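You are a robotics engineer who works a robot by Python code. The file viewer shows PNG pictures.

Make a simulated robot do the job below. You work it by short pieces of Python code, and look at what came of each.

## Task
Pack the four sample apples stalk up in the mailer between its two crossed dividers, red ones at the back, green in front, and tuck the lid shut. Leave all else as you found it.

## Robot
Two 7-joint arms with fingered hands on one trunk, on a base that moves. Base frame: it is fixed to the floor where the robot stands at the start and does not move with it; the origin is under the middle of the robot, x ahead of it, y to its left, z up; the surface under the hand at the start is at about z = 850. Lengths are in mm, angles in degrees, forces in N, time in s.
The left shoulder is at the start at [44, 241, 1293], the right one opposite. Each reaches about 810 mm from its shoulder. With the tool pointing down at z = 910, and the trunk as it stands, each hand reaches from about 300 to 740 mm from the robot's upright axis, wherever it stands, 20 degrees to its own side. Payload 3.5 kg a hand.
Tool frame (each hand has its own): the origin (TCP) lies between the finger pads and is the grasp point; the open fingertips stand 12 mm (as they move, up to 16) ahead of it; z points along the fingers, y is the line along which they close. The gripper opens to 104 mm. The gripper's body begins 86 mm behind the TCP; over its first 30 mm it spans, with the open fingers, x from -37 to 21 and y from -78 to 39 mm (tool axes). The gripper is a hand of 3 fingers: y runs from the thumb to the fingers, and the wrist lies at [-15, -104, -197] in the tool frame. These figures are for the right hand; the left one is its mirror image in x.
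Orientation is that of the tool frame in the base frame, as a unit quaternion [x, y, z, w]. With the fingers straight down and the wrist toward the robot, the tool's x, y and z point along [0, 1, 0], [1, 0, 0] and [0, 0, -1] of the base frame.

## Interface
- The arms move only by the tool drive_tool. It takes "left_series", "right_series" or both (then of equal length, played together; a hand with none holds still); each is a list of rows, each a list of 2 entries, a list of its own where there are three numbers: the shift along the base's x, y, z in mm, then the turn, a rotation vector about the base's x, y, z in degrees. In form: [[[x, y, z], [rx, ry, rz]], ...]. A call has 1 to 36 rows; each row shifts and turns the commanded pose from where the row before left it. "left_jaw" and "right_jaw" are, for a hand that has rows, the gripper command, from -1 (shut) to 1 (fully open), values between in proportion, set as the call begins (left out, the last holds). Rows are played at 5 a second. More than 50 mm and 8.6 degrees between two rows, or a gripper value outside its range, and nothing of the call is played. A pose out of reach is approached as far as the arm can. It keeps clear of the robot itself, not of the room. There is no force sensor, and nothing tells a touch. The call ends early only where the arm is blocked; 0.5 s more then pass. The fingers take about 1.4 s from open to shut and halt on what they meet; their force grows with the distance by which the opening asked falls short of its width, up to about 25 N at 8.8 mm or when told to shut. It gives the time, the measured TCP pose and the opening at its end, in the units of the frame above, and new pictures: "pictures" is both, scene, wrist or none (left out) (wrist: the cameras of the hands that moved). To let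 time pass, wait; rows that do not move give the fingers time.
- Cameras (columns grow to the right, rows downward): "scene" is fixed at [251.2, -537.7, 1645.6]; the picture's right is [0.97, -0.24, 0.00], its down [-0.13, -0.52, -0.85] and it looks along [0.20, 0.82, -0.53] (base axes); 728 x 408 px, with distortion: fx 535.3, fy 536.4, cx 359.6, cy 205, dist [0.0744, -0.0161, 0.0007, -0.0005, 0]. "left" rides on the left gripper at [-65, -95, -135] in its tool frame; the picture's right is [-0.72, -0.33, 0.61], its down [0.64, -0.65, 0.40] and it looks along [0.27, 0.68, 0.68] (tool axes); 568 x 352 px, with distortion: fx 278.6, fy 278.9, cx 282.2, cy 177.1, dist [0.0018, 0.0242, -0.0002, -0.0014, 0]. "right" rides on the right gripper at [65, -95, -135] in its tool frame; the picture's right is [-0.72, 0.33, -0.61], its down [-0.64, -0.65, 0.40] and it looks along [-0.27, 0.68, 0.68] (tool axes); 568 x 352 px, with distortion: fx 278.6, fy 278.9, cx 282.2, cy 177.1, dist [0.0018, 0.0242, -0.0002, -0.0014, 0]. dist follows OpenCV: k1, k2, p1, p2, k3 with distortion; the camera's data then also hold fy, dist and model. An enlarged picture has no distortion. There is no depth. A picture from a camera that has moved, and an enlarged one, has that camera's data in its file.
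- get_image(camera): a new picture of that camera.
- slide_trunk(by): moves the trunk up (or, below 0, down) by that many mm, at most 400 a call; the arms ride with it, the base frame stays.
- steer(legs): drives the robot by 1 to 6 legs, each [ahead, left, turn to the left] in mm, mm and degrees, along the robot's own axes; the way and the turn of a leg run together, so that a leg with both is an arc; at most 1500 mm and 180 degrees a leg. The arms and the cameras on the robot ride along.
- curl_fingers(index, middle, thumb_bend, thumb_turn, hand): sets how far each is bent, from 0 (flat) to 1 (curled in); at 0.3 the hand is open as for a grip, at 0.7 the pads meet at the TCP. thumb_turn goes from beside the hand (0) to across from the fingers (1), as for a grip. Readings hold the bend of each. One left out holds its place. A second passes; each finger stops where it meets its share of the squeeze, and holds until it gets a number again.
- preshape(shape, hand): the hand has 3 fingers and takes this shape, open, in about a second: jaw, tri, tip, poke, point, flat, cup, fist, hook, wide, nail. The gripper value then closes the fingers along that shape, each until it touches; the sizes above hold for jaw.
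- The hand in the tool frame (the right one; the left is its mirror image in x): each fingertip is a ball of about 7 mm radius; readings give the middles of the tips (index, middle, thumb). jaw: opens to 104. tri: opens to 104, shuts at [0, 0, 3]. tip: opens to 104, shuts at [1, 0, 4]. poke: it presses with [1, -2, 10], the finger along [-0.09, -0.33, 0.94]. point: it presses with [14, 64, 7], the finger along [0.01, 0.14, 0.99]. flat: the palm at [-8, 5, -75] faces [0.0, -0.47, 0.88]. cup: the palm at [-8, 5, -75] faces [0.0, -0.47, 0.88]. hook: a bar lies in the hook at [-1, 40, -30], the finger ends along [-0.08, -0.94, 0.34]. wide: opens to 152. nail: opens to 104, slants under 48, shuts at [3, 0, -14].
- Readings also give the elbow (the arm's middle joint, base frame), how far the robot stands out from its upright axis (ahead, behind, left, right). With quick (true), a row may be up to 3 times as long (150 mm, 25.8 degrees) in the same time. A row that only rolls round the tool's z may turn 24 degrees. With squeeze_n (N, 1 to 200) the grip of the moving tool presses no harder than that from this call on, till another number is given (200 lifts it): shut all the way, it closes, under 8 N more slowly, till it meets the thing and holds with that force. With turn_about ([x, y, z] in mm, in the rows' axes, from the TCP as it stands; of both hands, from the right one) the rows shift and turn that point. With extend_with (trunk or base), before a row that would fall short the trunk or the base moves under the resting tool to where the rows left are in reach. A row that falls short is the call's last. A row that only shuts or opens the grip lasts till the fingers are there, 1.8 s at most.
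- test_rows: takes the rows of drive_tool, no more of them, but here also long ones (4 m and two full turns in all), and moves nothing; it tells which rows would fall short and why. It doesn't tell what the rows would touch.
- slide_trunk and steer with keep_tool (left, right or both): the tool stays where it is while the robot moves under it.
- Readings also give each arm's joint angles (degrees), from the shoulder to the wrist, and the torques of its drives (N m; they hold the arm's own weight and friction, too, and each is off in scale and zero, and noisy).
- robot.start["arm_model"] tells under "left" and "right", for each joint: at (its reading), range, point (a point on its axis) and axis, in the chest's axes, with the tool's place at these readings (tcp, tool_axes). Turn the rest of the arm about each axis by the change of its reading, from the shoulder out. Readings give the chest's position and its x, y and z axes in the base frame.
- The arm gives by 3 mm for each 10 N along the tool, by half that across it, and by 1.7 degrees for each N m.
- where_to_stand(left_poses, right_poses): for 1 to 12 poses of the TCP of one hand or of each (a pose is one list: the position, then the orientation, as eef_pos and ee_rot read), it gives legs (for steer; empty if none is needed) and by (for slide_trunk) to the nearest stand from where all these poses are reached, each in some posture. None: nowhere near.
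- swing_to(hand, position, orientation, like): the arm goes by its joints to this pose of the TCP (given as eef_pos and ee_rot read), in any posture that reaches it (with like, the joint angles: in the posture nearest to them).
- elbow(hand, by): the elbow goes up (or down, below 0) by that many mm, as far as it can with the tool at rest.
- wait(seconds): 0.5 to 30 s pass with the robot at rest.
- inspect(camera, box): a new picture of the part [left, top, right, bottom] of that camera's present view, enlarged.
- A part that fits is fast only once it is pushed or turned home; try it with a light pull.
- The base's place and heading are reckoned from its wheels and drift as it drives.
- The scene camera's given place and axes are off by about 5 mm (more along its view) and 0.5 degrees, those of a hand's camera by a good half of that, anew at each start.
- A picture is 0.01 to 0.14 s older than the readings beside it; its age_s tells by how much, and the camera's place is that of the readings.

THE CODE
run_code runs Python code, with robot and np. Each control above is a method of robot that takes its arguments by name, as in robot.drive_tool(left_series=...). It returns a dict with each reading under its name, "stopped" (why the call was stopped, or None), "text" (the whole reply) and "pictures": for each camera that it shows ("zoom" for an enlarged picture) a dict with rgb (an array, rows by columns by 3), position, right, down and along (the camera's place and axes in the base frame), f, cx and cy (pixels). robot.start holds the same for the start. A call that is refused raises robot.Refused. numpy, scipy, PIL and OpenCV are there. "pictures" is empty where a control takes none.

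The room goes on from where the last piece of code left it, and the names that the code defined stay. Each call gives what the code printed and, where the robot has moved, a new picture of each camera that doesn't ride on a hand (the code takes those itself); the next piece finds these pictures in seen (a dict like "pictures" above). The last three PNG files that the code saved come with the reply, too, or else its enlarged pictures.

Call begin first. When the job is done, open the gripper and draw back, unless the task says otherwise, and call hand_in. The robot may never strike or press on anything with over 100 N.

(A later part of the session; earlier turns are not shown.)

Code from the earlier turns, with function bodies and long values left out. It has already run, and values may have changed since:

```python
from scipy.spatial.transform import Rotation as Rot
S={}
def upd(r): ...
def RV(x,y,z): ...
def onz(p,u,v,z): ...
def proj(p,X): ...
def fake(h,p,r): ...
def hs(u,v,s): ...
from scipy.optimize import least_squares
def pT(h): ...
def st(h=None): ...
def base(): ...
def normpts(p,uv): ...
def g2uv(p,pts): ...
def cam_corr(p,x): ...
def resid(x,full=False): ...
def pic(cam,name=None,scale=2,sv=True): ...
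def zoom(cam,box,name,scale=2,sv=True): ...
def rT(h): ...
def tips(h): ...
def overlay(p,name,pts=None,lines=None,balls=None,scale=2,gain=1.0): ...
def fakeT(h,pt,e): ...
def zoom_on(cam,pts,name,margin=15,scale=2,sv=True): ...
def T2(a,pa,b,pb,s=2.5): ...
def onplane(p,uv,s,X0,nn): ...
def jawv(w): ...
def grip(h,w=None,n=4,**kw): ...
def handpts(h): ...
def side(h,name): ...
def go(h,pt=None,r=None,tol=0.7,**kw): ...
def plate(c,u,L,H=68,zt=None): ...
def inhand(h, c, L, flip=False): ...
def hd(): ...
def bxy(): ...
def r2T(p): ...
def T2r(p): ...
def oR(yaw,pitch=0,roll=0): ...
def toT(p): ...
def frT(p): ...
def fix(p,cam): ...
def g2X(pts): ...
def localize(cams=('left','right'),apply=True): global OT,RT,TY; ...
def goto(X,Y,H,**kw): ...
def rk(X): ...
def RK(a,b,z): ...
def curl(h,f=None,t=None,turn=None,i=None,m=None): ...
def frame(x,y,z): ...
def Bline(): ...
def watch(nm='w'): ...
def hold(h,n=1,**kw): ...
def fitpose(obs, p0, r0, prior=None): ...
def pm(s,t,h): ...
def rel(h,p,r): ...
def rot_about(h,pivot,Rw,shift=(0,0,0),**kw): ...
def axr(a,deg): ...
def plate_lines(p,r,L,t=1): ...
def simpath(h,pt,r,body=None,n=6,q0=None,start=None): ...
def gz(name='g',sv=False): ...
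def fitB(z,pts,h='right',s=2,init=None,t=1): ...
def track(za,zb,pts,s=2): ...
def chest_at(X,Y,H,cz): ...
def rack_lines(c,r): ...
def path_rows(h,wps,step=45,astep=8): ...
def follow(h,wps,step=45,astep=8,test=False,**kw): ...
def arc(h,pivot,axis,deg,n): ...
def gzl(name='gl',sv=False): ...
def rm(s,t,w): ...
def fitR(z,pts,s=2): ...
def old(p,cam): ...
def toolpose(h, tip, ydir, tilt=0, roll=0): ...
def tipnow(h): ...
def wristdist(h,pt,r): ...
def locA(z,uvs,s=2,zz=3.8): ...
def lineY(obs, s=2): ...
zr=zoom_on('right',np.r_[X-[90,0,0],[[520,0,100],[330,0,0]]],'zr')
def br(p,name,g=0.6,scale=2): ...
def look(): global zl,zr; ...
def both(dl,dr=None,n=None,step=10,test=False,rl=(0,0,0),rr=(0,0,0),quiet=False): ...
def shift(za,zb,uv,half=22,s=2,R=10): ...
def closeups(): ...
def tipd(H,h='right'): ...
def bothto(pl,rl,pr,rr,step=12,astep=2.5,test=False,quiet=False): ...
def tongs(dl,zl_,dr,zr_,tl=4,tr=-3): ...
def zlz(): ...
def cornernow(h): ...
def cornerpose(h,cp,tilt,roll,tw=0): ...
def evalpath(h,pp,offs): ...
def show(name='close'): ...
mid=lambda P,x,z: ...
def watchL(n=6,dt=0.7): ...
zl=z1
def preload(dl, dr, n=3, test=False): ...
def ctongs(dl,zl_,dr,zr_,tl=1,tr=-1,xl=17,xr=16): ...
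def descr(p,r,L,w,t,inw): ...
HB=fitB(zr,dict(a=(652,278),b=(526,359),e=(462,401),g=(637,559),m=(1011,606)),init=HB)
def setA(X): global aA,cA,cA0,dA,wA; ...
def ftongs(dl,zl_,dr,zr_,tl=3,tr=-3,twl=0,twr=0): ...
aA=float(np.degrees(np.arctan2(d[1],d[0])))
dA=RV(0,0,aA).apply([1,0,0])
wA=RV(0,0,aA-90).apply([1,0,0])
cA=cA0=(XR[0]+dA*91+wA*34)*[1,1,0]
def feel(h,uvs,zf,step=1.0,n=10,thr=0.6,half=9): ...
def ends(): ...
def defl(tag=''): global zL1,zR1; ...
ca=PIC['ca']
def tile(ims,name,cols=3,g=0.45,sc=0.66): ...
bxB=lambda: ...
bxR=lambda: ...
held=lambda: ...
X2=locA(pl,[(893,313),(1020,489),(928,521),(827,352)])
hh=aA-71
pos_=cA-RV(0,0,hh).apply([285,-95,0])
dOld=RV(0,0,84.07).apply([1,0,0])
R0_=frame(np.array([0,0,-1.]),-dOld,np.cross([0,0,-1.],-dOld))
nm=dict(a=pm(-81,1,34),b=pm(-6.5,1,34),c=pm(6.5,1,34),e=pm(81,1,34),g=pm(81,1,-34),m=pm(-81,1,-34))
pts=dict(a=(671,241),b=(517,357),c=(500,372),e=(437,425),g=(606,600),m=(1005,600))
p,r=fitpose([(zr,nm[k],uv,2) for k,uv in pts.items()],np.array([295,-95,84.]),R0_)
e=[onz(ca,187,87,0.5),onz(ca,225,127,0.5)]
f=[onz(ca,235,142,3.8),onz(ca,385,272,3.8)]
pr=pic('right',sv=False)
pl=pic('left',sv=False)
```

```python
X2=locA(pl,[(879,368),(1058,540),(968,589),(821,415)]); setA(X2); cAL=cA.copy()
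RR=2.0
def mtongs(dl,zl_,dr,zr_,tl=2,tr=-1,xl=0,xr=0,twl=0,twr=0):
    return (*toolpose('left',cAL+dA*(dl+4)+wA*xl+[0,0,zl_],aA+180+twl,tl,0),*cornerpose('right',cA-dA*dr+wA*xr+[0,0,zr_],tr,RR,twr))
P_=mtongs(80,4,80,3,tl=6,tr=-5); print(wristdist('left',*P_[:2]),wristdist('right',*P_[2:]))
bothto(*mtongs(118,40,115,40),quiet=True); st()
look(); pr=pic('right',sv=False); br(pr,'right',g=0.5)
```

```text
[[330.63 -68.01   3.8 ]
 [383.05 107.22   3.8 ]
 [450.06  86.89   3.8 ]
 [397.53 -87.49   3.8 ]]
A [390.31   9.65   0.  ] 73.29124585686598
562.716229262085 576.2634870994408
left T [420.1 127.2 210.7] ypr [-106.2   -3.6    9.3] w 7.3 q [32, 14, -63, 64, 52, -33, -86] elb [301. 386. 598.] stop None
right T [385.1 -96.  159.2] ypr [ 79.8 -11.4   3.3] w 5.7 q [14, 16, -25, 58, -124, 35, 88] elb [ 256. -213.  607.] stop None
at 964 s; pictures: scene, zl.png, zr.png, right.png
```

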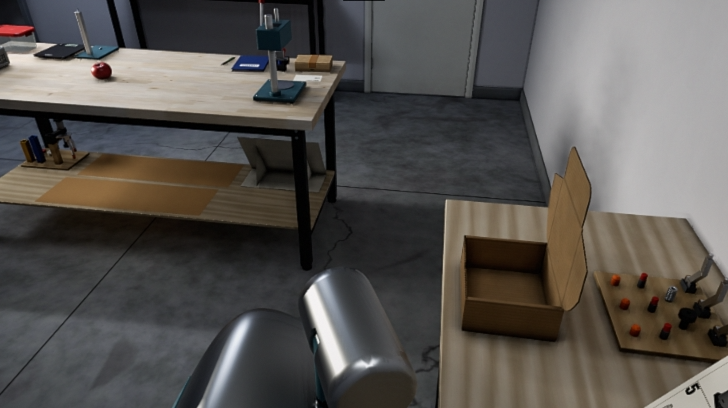

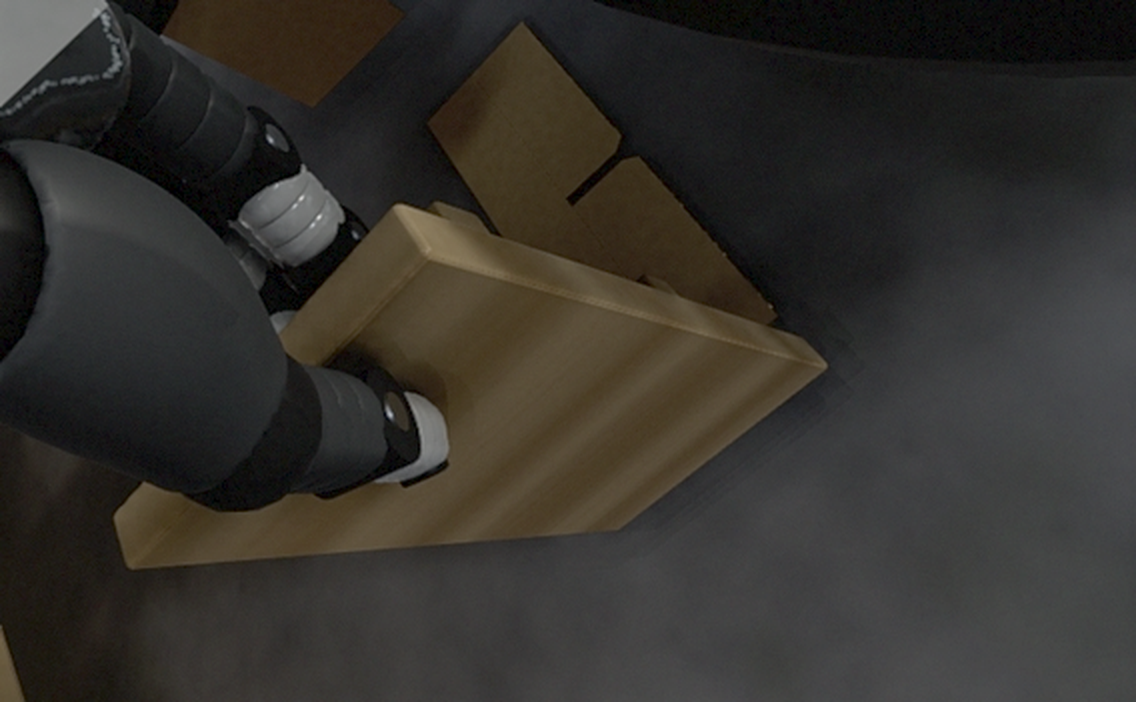

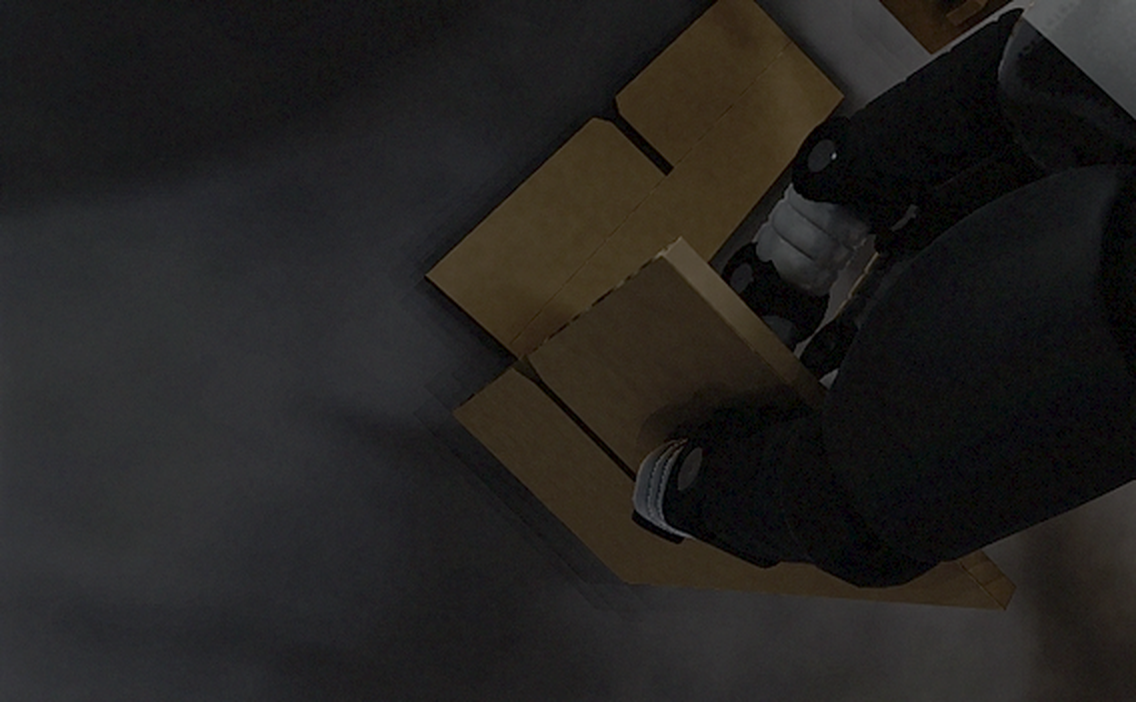

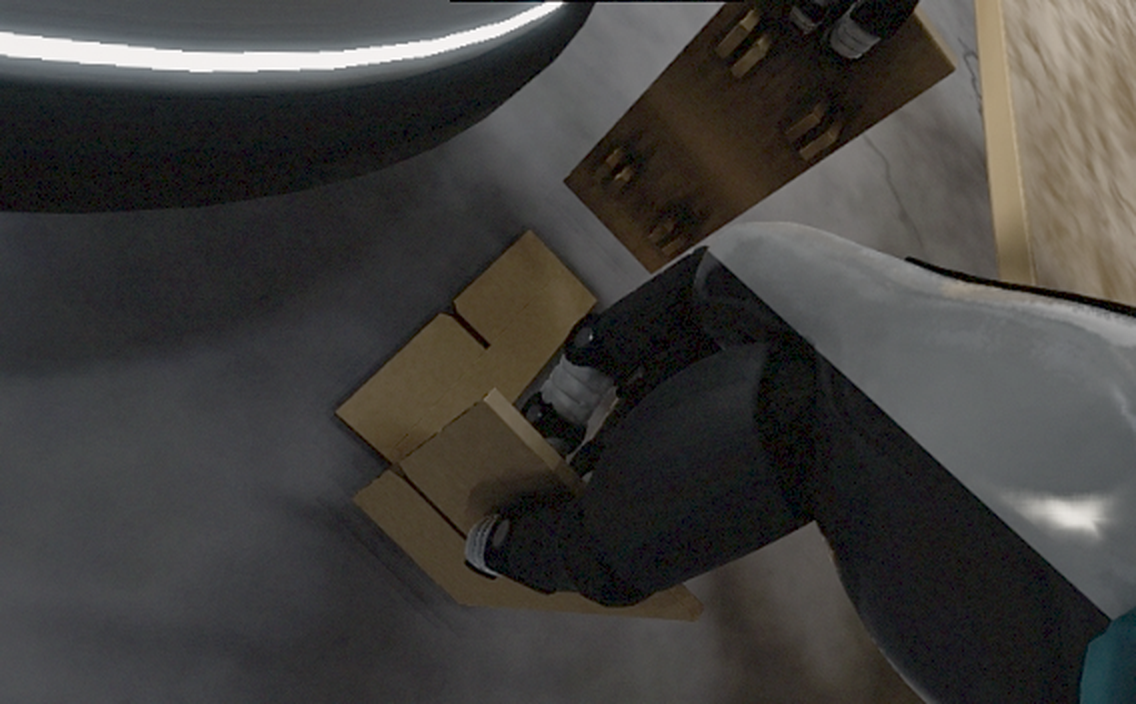

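```python
HR_=fitR(zl,dict(a=(429,258),a2=(399,204),b=(828,366),c=(620,529),d=(131,570)))
HB=fitB(zr,dict(a=(663,251),b=(528,358),c=(512,368),e=(452,411),g=(628,583),m=(1005,609)),init=HB); tipd(HB)
XR=locA(pr,[(335,413),(529,229),(597,299)]); XL=locA(zl,[(524,21),(427,124),(779,313)])
d=XR[1]-XR[0]; aA=float(np.degrees(np.arctan2(d[1],d[0]))); dA=RV(0,0,aA).apply([1,0,0]); wA=RV(0,0,aA-90).apply([1,0,0])
cA=cA0=(XR[0]+dA*91+wA*34)*[1,1,0]; cAL=(XL[2]-dA*91+wA*34)*[1,1,0]; print(aA,np.linalg.norm(d),cA,cAL)
bothto(*mtongs(106,9,102,7,twr=-2),step=8,quiet=True); bothto(*mtongs(106,9,102,7,twr=-2),quiet=True); st()
print(tipnow('left')[0],cornernow('right'))
feel('right',[(560,222),(893,555)],gz,n=9,thr=0.8)
feel('left',[(430,254),(133,555)],zlz,n=10,thr=0.8)
zE=zoom_on('right',[cA+dA*105+wA*48,cA+dA*105-wA*48,cA+dA*85+wA*40,cA+dA*85-wA*40,cA+dA*110+[0,0,15]],'zE',margin=3,sv=False); br(zE,'zE',g=0.45)
zF=zoom_on('left',[cAL-dA*105+wA*70,cAL-dA*105-wA*40,cAL-dA*85+wA*40,cAL-dA*85-wA*40,cAL-dA*110+[0,0,15]],'zF',margin=3,sv=False); br(zF,'zF',g=0.45)
```

```text
fit rms 2.12 max 4.7
rack in hand: centre [-7.02 -0.86 72.73] long [-0.17  0.09  0.98] width [-0.99  0.03 -0.17] tip [-23.27   8.16 168.96]
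fit rms 0.78 max 1.5
in hand: centre [ -3.28 -10.21  38.02] long [-0.1   0.18  0.98] width [0.98 0.19 0.07] tip [-11.38   4.4  117.28]
tips (s along, n, w) [[-46.3, -8.8, 4.6], [-61.4, -7.1, -11.5], [-35.4, 7.4, 0.4]]
[[330.68 -64.18   3.8 ]
 [383.63 110.64   3.8 ]
 [450.18  91.19   3.8 ]]
[[328.43 -63.36   3.8 ]
 [395.77 -84.32   3.8 ]
 [381.13 109.8    3.8 ]]
73.15134242193753 182.659123481833 [389.6   13.06   0.  ] [387.3   12.85   0.  ]
left T [412.6 118.5 179.8] ypr [-108.9   -3.4    9.8] w 7.3 q [34, 7, -64, 49, 64, -28, -102] elb [315. 352. 598.] stop None
right T [390.5 -80.4 125.6] ypr [81.9 -9.7  3.9] w 5.7 q [25, 8, -24, 32, -109, 32, 64] elb [ 305. -172.  596.] stop None
[[418.68 118.49   9.16]
 [377.12 131.33   9.07]
 [460.24 105.65   9.25]] [360.22 -83.34   7.74]
right [7.6 6.4 8.7] [0.03 0.09 0.95] [0.02 0.01 0.92] [2.49, 0.82, 0.18, 0.63]
right [5.8 4.6 6.9] [0.08 0.11 0.92] [ 0.04 -0.02  0.93] [2.76, 0.66, 0.02, 0.7]
right [4.6 3.4 5.7] [0.03 0.1  0.8 ] [ 0.05 -0.03  0.93] [2.59, 0.63, 0.04, 1.16]
right [4.6 3.4 5.7] [0.   0.08 0.83] [ 0.05 -0.02  0.91] [1.93, 0.74, -0.27, 1.0]
right [3.9 2.7 5. ] [0.13 0.26 0.73] [ 0.48 -0.02  0.78] [2.34, 0.53, 0.04, 0.43]
right [3.2 2.  4.3] [1.14 0.62 0.72] [1.56 0.3  0.75] [1.69, 0.41, -0.43, -0.49]
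left [9.2 9.1 9.3] [ 0.01 -0.01  0.99] [-0.01  0.    1.  ] [4.38, -2.42, -0.27, 3.42]
left [6.4 6.3 6.5] [-0.1   0.05  0.99] [0.02 0.01 0.99] [4.9, -2.42, 0.01, 3.24]
left [5.5 5.4 5.6] [-0.11  0.08  0.99] [0.01 0.03 0.99] [5.04, -2.49, -0.15, 3.18]
left [4.9 4.7 5.1] [-0.14  0.07  0.98] [ 0.03 -0.02  0.99] [4.94, -2.6, -0.01, 3.13]
left [4.  3.8 4.1] [-0.12  0.03  0.98] [-0.07  0.09  0.99] [4.84, -1.84, -0.14, 3.49]
left [3.8 3.6 3.9] [-0.93 -0.8   0.97] [-0.03  1.17  0.99] [4.88, -0.74, -0.08, 2.66]
at 971 s; pictures: scene, zE.png, zF.png
```

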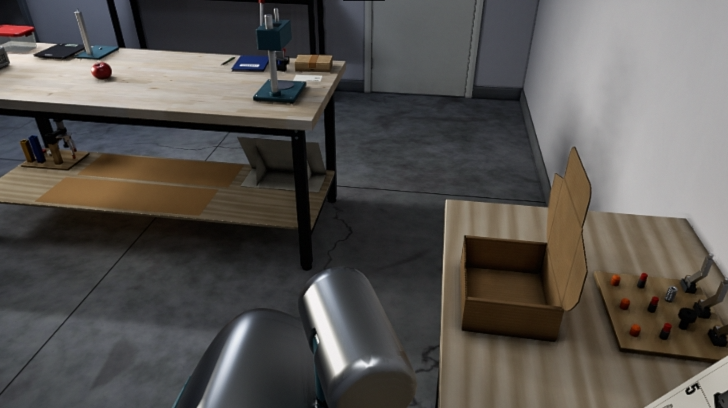

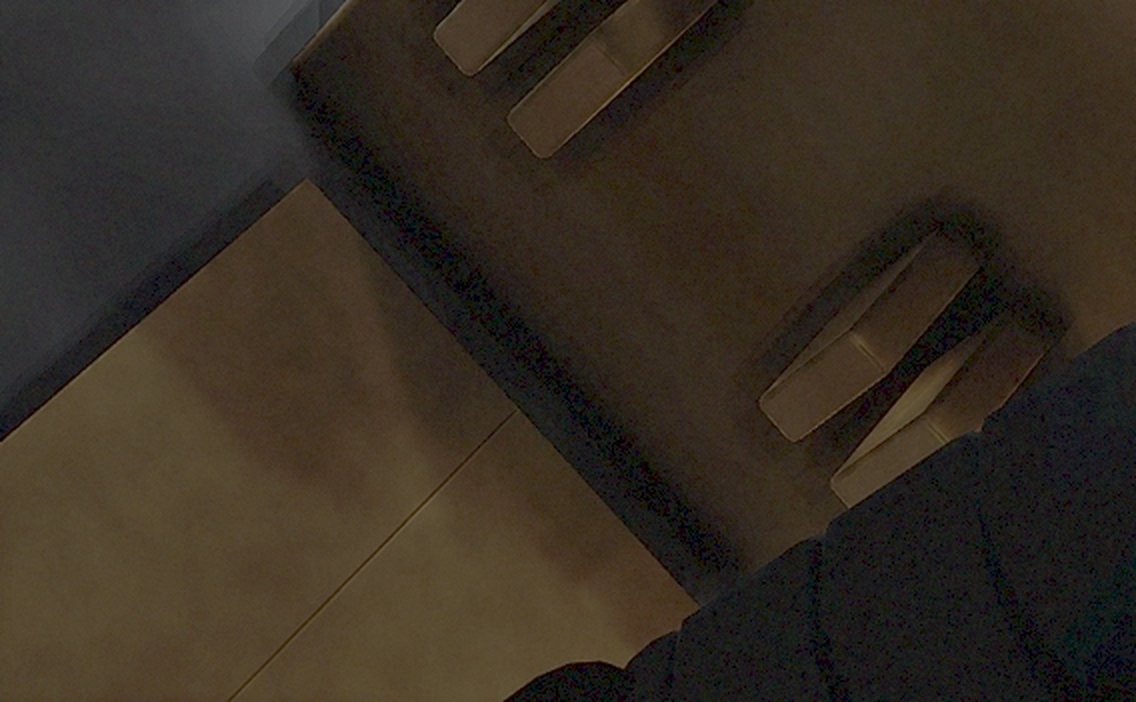

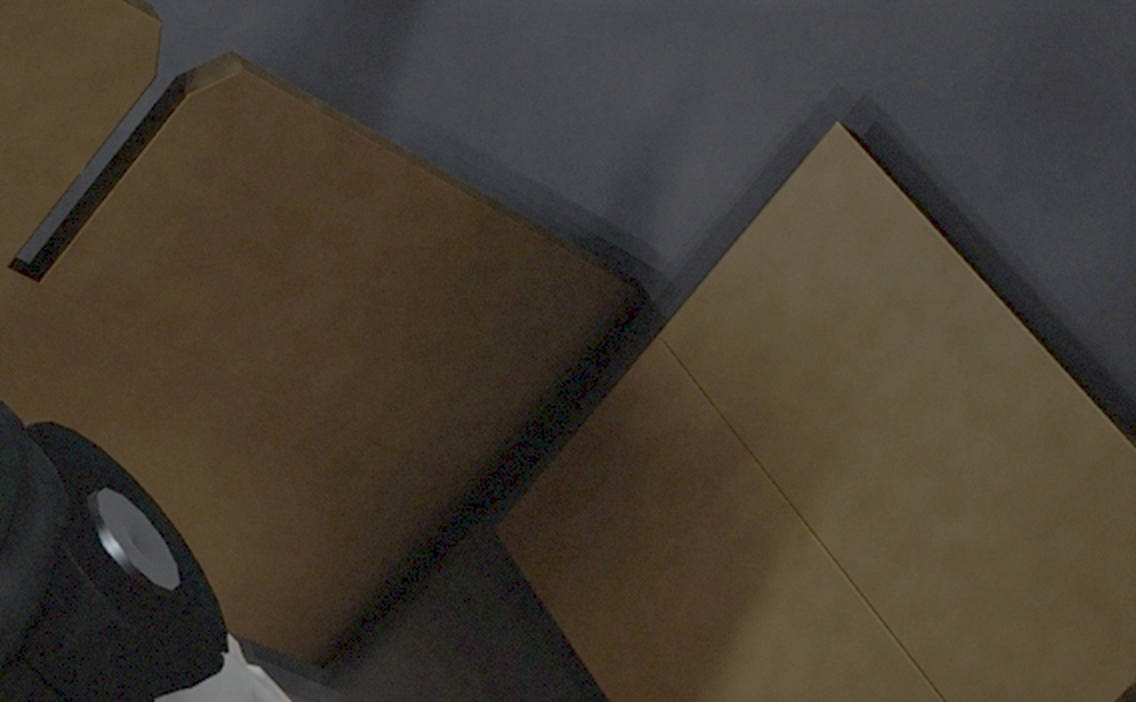

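```python
def ang(p,uv0,uv1,z):
    a=onz(p,*hs(*uv0,2),z); b=onz(p,*hs(*uv1,2),z); d=b-a; return a,b,round(float(np.degrees(np.arctan2(d[1],d[0]))),1)
print('A left end',ang(zE,(308,180),(697,605),3.8)); print('rack edge',ang(zE,(293,92),(728,575),0.3))
print('A right end',ang(zF,(838,121),(497,527),3.8)); print('B edge',ang(zF,(648,300),(325,668),0.0))
m=onz(zF,*hs(660,337,2),3.8); c=onz(zF,*hs(648,300,2),0.0); print('B corner x',(c-m)@wA,'gap',(m-c)@dA)
m=onz(zE,*hs(515,409,2),3.8); c=onz(zE,*hs(293,92,2),0.3); print('rack corner x',(c-m)@wA,'gap',(c-m)@dA)
# block tops as a check on the rack's twist: their faces stand 21 mm off the board
print(aA-90)
```

```text
A left end (array([385.6 , 109.49,   3.8 ]), array([448.37,  90.39,   3.8 ]), -16.9)
rack edge (array([380.28, 122.56,   0.3 ]), array([452.44,  99.95,   0.3 ]), -17.4)
A right end (array([329.48, -65.88,   3.8 ]), array([395.25, -86.19,   3.8 ]), -17.2)
B edge (array([359.86, -84.89,   0.  ]), array([ 425.39, -107.65,    0.  ]), -19.2)
B corner x -0.6313637912906066 gap 9.658876661327808
rack corner x -43.61847953917407 gap 11.313782780821766
-16.848657578062472
at 971 s; pictures: none, as the robot has not moved
```

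```python
both([0,0,1.3],[0,0,1.8],quiet=True)
zL0=zlz(); zR0=gz()
def defl(tag=''):
    global zL1,zR1
    zL1=zlz(); zR1=gz()
    g=(tipnow('left')[0][0]-cornernow('right'))@dA-4-182
    print(tag,'t %.1f gap %.1f'%(S['time'],g),'z',np.round([tipnow('left')[0][0][2],cornernow('right')[2]],1),'L',shift(zL0,zL1,(430,254),half=10,R=18),shift(zL0,zL1,(133,555),half=8,R=18),'R',shift(zR0,zR1,(425,330),half=9,R=18),shift(zR0,zR1,(893,555),half=9,R=18),S['right_bend'][2])
def box_of(cam,pts,margin=4):
    uv=proj(fake(cam,pT(cam),rT(cam)),pts); return [*(uv.min(0)-margin),*(uv.max(0)+margin)]
both(-dA*12,dA*9.5,step=3,quiet=True); defl('in')
both([0,0,-0.8],[0,0,-1.0],quiet=True); defl('down')
preload(5.5,5.5,n=7); defl('turn')
both(-dA*1.5,dA*1.5,quiet=True); defl('load'); st()
BXB=box_of('left',[cAL-dA*100+wA*45,cAL-dA*100-wA*38,cAL-dA*80+wA*40,cAL-dA*80-wA*38,cAL-dA*95+[0,0,15]]); BXR=box_of('right',[cA+dA*95+wA*45,cA+dA*95-wA*48,cA+dA*80+wA*40,cA+dA*80-wA*40,cA+dA*95+[0,0,15]])
bxB=lambda: zoom('left',BXB,'x',sv=False); bxR=lambda: zoom('right',BXR,'y',sv=False)
IB=[bxB()];IR=[bxR()]
both([0,0,3],n=3,quiet=True); defl('3'); IB.append(bxB()); IR.append(bxR())
both([0,0,10],n=5,quiet=True); defl('13'); IB.append(bxB()); IR.append(bxR())
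for k in range(3):
    upd(robot.wait(seconds=3)); defl('w'); IB.append(bxB()); IR.append(bxR())
tile(IB,'c0'); tile(IR,'c1')
```

```text
in t 973.3 gap 4.5 z [4.6 3.2] L [-0.9  -0.04  0.98] [ 0.46 -0.48  0.96] R [0.63 1.21 0.82] [ 0.14 -0.02  0.69] 0.69
down t 974.0 gap 5.6 z [4.2 2. ] L [-1.19 -0.    0.96] [ 0.28 -0.4   0.98] R [-0.29  0.18  0.87] [0.31 0.1  0.62] 0.69
turn t 975.9 gap -21.0 z [5.1 3.5] L [-6.65 -5.98  0.96] [-2.76 -7.79  0.94] R [-6.06 11.06  0.83] [ 4.65 -5.07  0.65] 0.58
load t 976.5 gap -26.1 z [5.7 3.5] L [-7.25 -6.57  0.96] [-2.37 -7.27  0.94] R [-8.17 11.09  0.83] [ 3.75 -5.8   0.65] 0.6
left T [409.1 106.8 175.7] ypr [-108.8    2.    10.1] w 7.9 q [34, 3, -59, 40, 81, -30, -124] elb [318. 334. 598.] stop None
right T [393.5 -69.3 122.1] ypr [82.1 -4.7  2.7] w 6.4 q [32, 4, -15, 14, -95, 35, 38] elb [ 346. -155.  600.] stop None
3 t 977.6 gap -26.7 z [6.6 6.3] L [-10.14 -10.83   0.96] [-1.24 -8.02  0.95] R [-3.23 10.28  0.74] [ 3.84 -4.86  0.72] 0.59
13 t 979.1 gap -27.4 z [16.7 16.2] L [-10.39 -10.67   0.97] [-1.1  -8.23  0.95] R [-4.37  8.36  0.78] [ 3.66 -4.85  0.68] 0.59
w t 982.1 gap -27.6 z [16.6 16.1] L [-10.37 -10.74   0.96] [-1.07 -8.18  0.95] R [-4.4   8.38  0.78] [ 3.66 -4.82  0.67] 0.59
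w t 985.1 gap -27.6 z [16.6 16.1] L [-10.35 -10.8    0.97] [-1.1  -8.15  0.94] R [-5.39  7.32  0.8 ] [ 3.64 -4.82  0.67] 0.59
w t 988.1 gap -27.6 z [16.6 16.1] L [-10.33 -10.83   0.97] [-1.09 -8.19  0.94] R [-5.38  7.35  0.79] [ 3.63 -4.8   0.66] 0.59
at 988 s; pictures: scene, c0.png, c1.png
```

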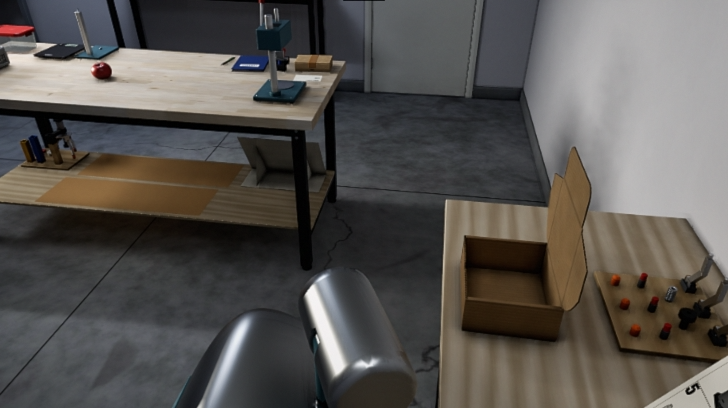

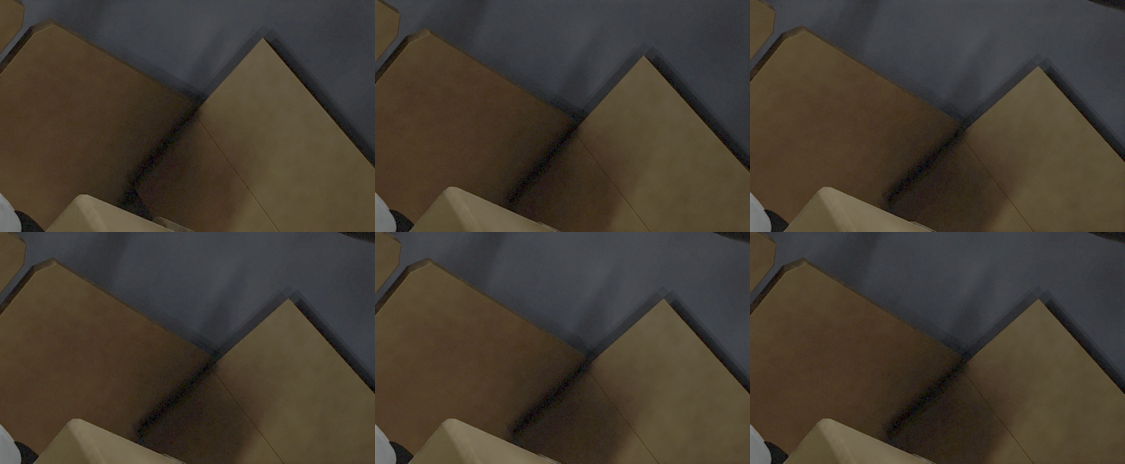

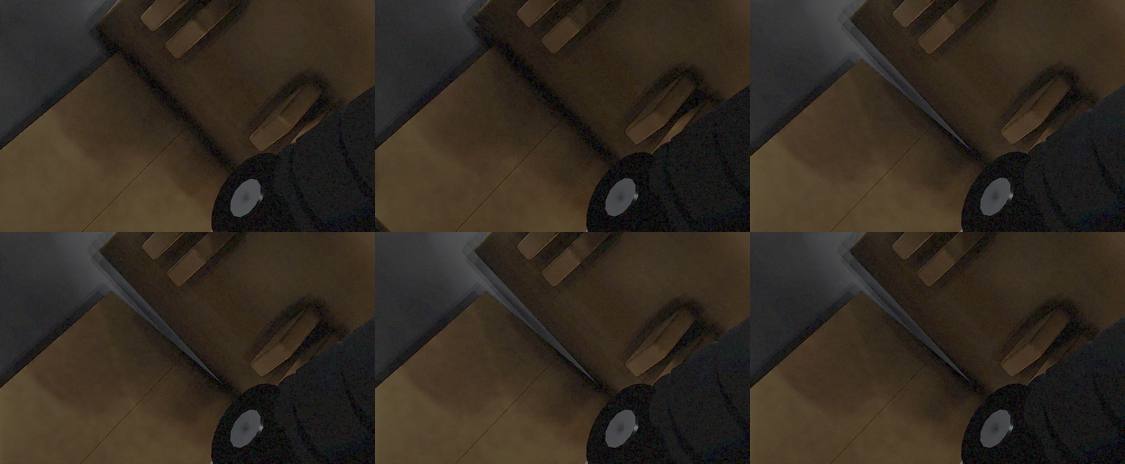

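```python
c_=pT('left')+rT('left').apply(HR_[0]); r_=rT('left')*HR_[1]
zK=zoom_on('right',[c_+r_.apply([sx*98,4,sz*43.5]) for sx in (-0.7,1) for sz in (-1,1)],'zK',margin=12,sv=False); br(zK,'zK',g=0.4)
look()
```

```text
at 988 s; pictures: zK.png, zl.png, zr.png
```

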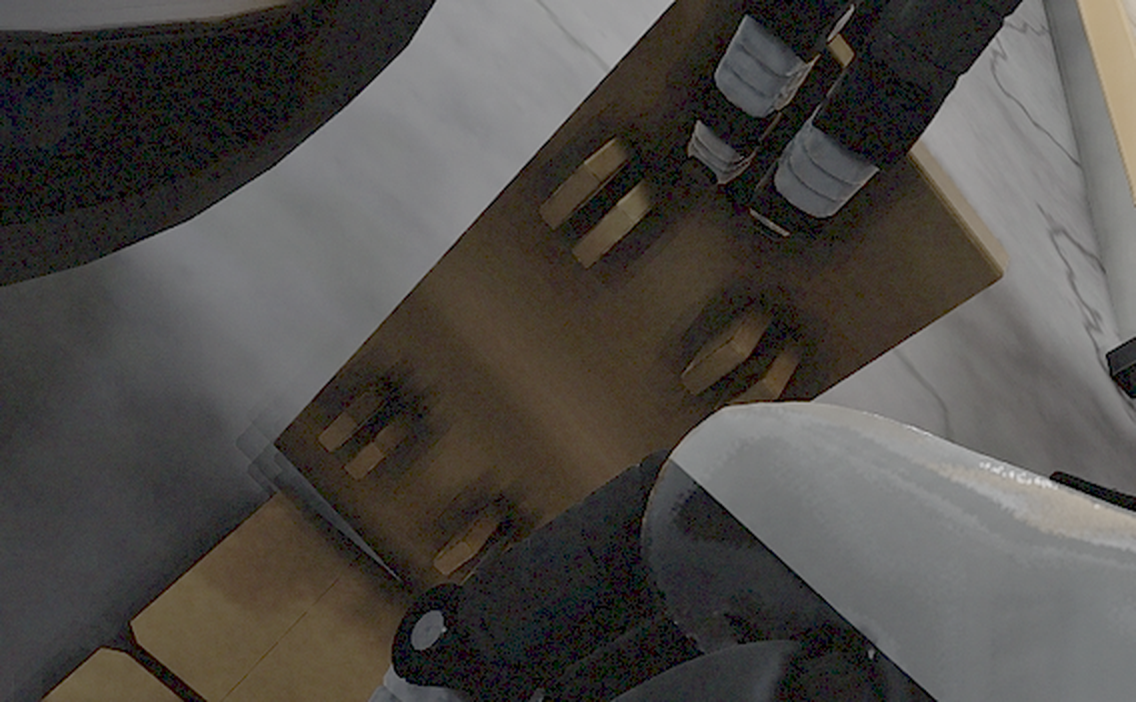

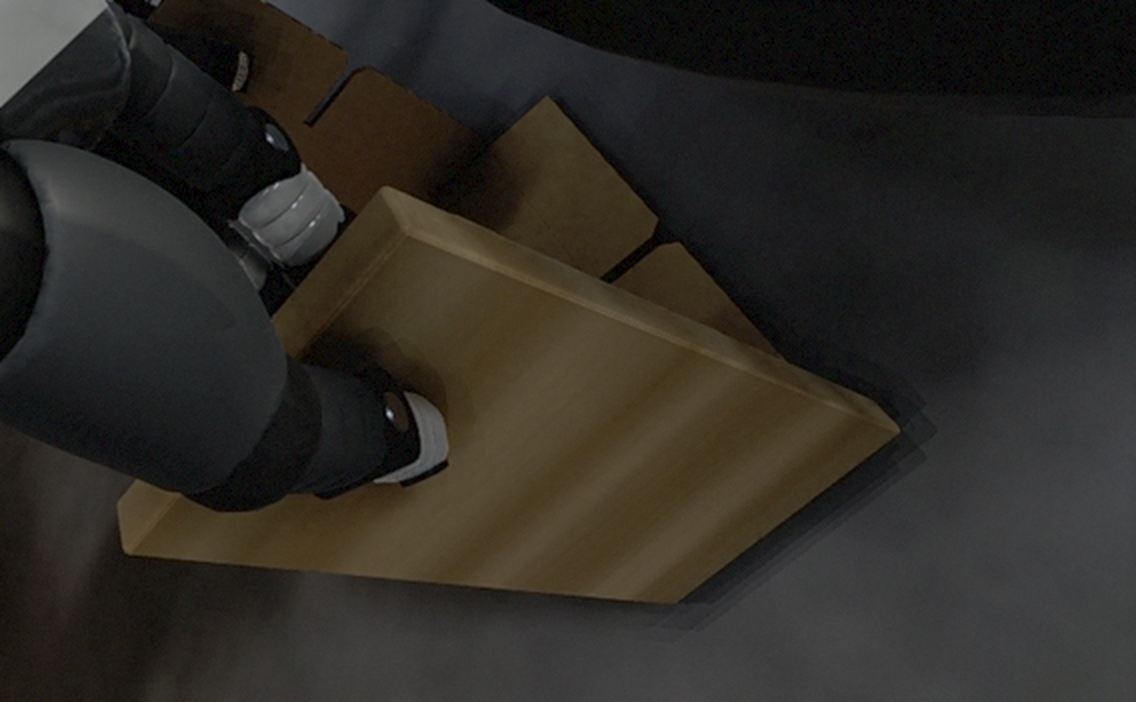

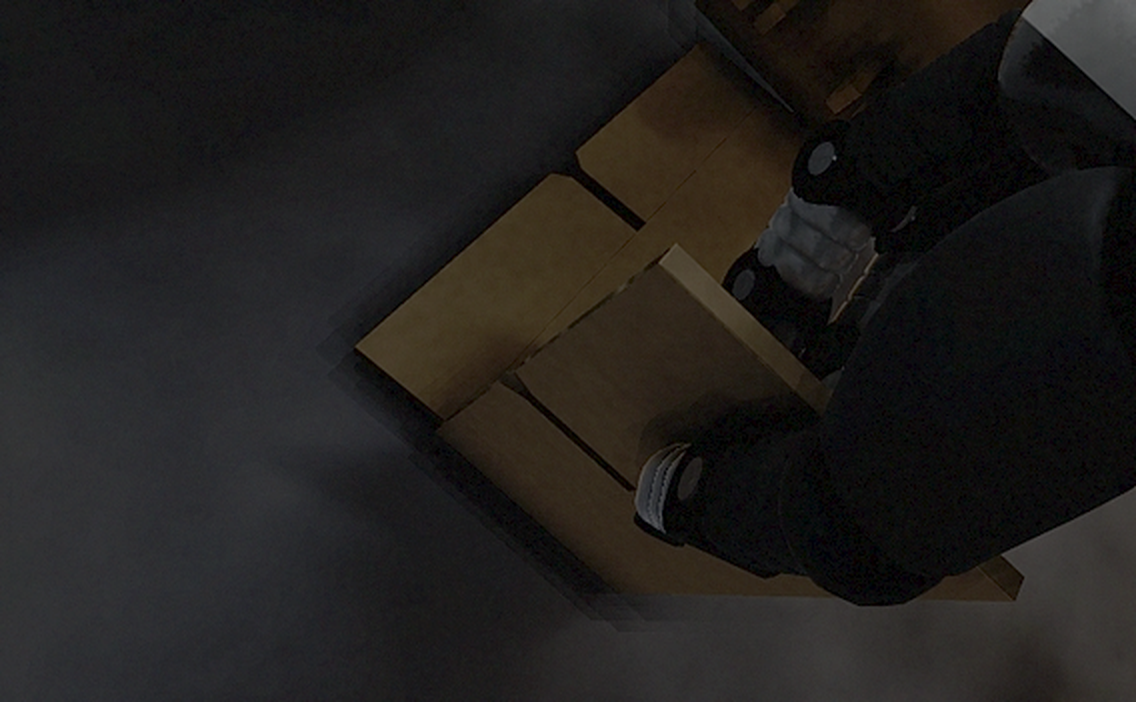

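```python
def fitR2(pl_,ptsL,pr_,ptsR,linesR,dims=(98,4,43.5),free=True):
    c0=pT('left')+rT('left').apply(HR_[0]); r0=rT('left')*HR_[1]
    sg=dict(a=(-1,-1,1),a2=(-1,1,1),b=(1,-1,1),b2=(1,1,1),c=(1,-1,-1),c2=(1,1,-1),d=(-1,-1,-1),d2=(-1,1,-1))
    def f(x):
        R_=Rot.from_rotvec(x[3:6],degrees=True)*r0; D=np.array(dims)+x[9:12]
        X=lambda k:c0+x[:3]+R_.apply(np.array(sg[k])*D)
        e=[proj(pl_,X(k))[0]-hs(*uv,2) for k,uv in ptsL.items()]
        e+=[proj(pr_,X(k)+x[6:9])[0]-hs(*uv,2) for k,uv in ptsR.items()]
        for k0,k1,uv in linesR:
            u0,u1=proj(pr_,[X(k0)+x[6:9],X(k1)+x[6:9]]); n=np.array([u1[1]-u0[1],u0[0]-u1[0]]); n/=np.linalg.norm(n); e.append([(np.array(hs(*uv,2))-u0)@n])
        e+=[x[6:9]/3.,x[9:12]/(np.array([2,1,1.5]) if free else 0.01)]
        return np.concatenate(e)
    s=least_squares(f,np.zeros(12)); x=s.x; print('rms',np.std(s.fun).round(2),'cam off',x[6:9],'dims',np.array(dims)+x[9:12])
    return c0+x[:3],Rot.from_rotvec(x[3:6],degrees=True)*r0
p,r=fitR2(zl,dict(a=(409,233),a2=(386,186),b=(901,431),c=(677,602),d=(128,555),d2=(117,502)),zK,dict(b2=(274,445),d2=(1003,276)),[('b2','a2',(673,0)),('b2','c2',(402,582)),('c2','d2',(812,399)),('a2','d2',(907,152))])
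def descr(p,r,L,w,t,inw):
    c0=p+r.apply([L,t,w]); c1=p+r.apply([L,t,w-68]); lg=r.apply([1,0,0])
    print('near corner',c0,'68 mm on: d_in %.1f dz %.1f'%((c1-c0)@inw,(c1-c0)[2]),'lean in %.1f'%np.degrees(np.arcsin(lg@inw)))
descr(p,r,98,43.5,4,-dA)
print('A corners',locA(zr,[(356,346),(699,42)],zz=6), locA(zl,[(547,96)],zz=9))
```

```text
rms 0.58 cam off [ 0.71 -0.83  0.46] dims [98.55  5.68 43.83]
near corner [373.13 121.34  13.09] 68 mm on: d_in -0.6 dz -0.9 lean in -1.5
[[333.1  -58.35   6.  ]
 [383.16 110.29   6.  ]]
[[333.4  -54.46   9.  ]]
A corners [[333.1  -58.35   6.  ]
 [383.16 110.29   6.  ]] [[333.4  -54.46   9.  ]]
at 988 s; pictures: none, as the robot has not moved
```

```python
both([0,0,-8],n=4,quiet=True)
both(dA*1.5,-dA*1.5,quiet=True); preload(-5.5,-5.5,n=7); both(dA*5,-dA*4,quiet=True); defl('free')
# level the rack: near side down by 0.9 deg about the middle of its lower edge
piv=tipnow('left')[0][0]; Rw=axr(-dA,0.9); print('near side dz',Rw.apply(-wA*43)[2])
both(piv+Rw.apply(pT('left')-piv)-pT('left'),[0,0,0],n=2,rl=Rw.as_rotvec(degrees=True),quiet=True)
print(tipnow('left')[0],cornernow('right'))
feel('right',[(560,222),(893,555)],gz,n=9,thr=0.8)
feel('left',[(430,254),(133,555)],zlz,n=10,thr=0.8)
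zE=zoom_on('right',[cA+dA*105+wA*48,cA+dA*105-wA*48,cA+dA*85+wA*40,cA+dA*85-wA*40,cA+dA*110+[0,0,15]],'zE',margin=3,sv=False); br(zE,'zE',g=0.45)
zF=zoom_on('left',[cAL-dA*105+wA*70,cAL-dA*105-wA*40,cAL-dA*85+wA*40,cAL-dA*85-wA*40,cAL-dA*110+[0,0,15]],'zF',margin=3,sv=False); br(zF,'zF',g=0.45)
```

```text
free t 992.7 gap 12.9 z [8.3 7.1] L [-2.1  -0.96  0.97] [ 0.87 -0.74  0.98] R [-4.34  4.43  0.74] [ 3.81 -5.96  0.71] 0.61
near side dz -0.6754146444082891
[[416.58 112.7    9.01]
 [375.02 125.52   8.05]
 [458.14  99.88   9.96]] [361.55 -79.54   7.05]
right [6.9 5.6 8.1] [0.04 0.05 0.95] [0.   0.03 0.93] [2.53, 0.82, -0.11, 0.96]
right [6.  4.7 7.3] [0.04 0.03 0.96] [-0.02 -0.01  0.92] [2.84, 0.33, 0.08, 0.56]
right [6.2 4.9 7.5] [0.1  0.12 0.9 ] [-0.02 -0.01  0.92] [2.99, 0.65, 0.26, 0.58]
right [4.1 2.9 5.2] [0.08 0.1  0.92] [-0.03  0.04  0.92] [2.92, 0.47, 0.1, 0.84]
right [4.1 3.  5.2] [0.04 0.08 0.94] [-0.06  0.06  0.91] [2.99, 0.45, -0.2, 0.7]
right [2.7 1.7 3.8] [0.95 0.62 0.89] [0.75 0.97 0.83] [2.33, 0.11, -0.06, 0.14]
left [8.9 8.  9.8] [ 0.   -0.    0.99] [-0.02 -0.03  1.  ] [4.45, -2.64, -0.23, 3.33]
left [5.7 4.8 6.6] [-0.18  0.08  0.98] [0.05 0.06 0.99] [4.75, -2.69, -0.13, 3.2]
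left [5.4 4.5 6.3] [-0.15  0.03  0.98] [-0.    0.07  0.99] [4.7, -2.71, -0.26, 3.36]
left [3.  2.1 3.8] [ 0.03 -0.07  0.98] [-0.01  0.04  0.99] [4.78, -2.75, -0.07, 3.15]
left [4.3 3.4 5.2] [-1.19  0.32  0.96] [-0.03  0.04  0.99] [4.33, -1.44, -0.74, 3.01]
at 999 s; pictures: scene, zE.png, zF.png
```

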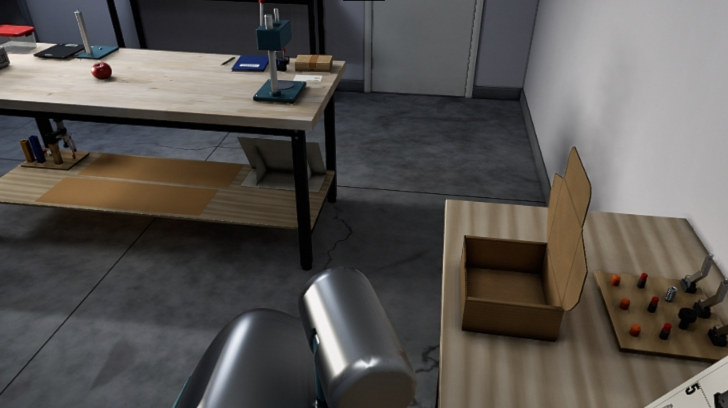

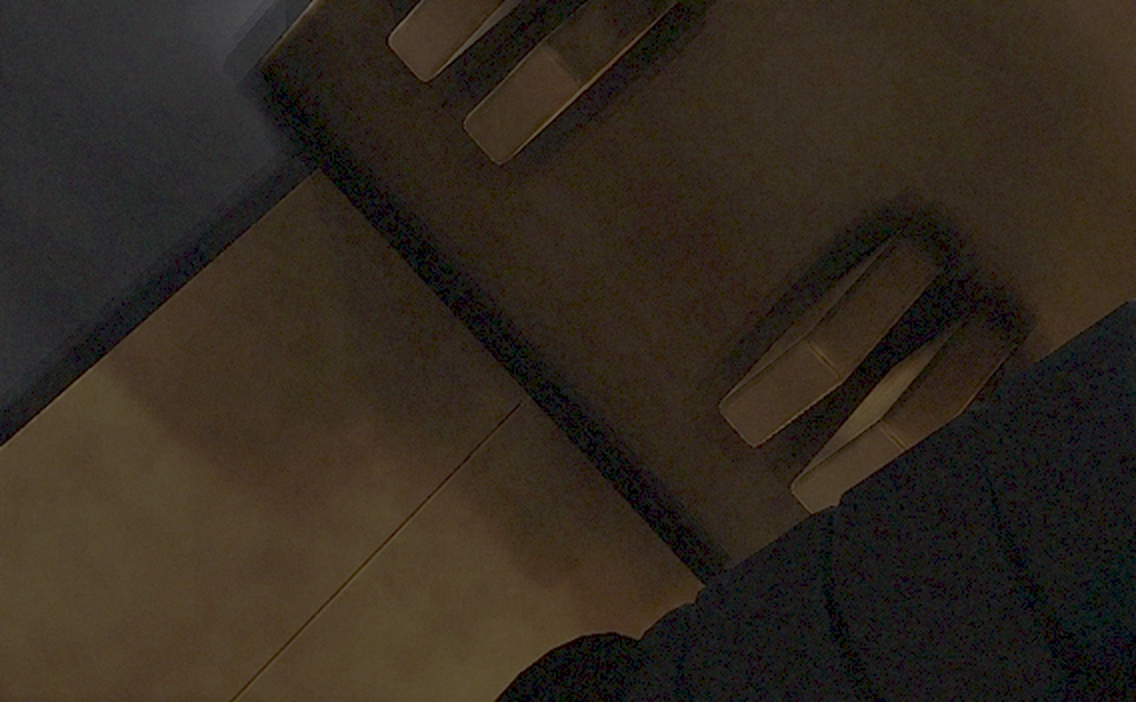

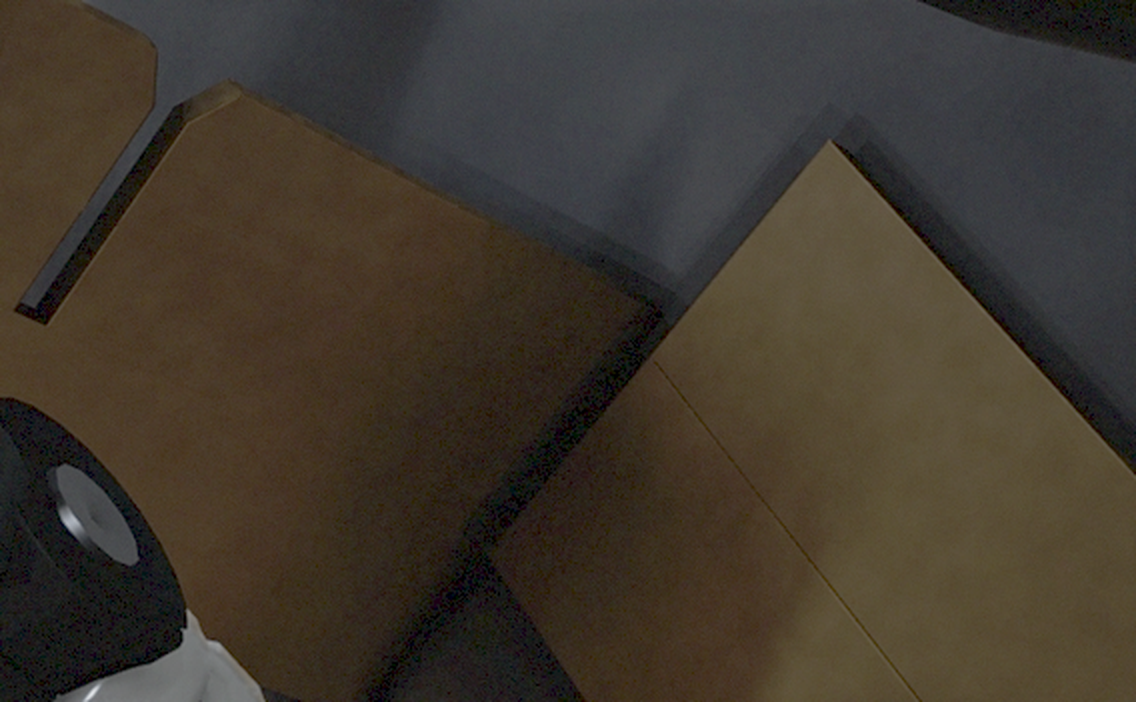

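```python
print('A left end',ang(zE,(317,169),(703,585),3.8)); print('rack edge',ang(zE,(262,95),(716,578),0.3))
print('A right end',ang(zF,(832,140),(490,551),3.8)); print('B edge',ang(zF,(668,318),(366,700),0.0))
m=onz(zF,*hs(652,359,2),3.8); c=onz(zF,*hs(668,318,2),0.0); print('B corner x',(c-m)@wA,'gap',(m-c)@dA)
m=onz(zE,*hs(522,400,2),3.8); c=onz(zE,*hs(262,95,2),0.3); print('rack corner x',(c-m)@wA,'gap',(c-m)@dA)
look(); zK=zoom_on('right',[c_+r_.apply([sx*98,4,sz*43.5]) for sx in (-0.7,1) for sz in (-1,1)],'zK',margin=14,sv=False); br(zK,'zK',g=0.4)
```

```text
A left end (array([384.81, 108.97,   3.8 ]), array([447.01,  90.57,   3.8 ]), -16.5)
rack edge (array([376.06, 116.58,   0.3 ]), array([449.85,  95.52,   0.3 ]), -15.9)
A right end (array([330.75, -63.36,   3.8 ]), array([396.26, -83.64,   3.8 ]), -17.2)
B edge (array([359.13, -78.12,   0.  ]), array([423.1 , -95.68,   0.  ]), -15.4)
B corner x -3.778873503314751 gap 5.983119762544701
rack corner x -45.40312894676975 gap 5.586050037938597
at 999 s; pictures: zl.png, zr.png, zK.png
```

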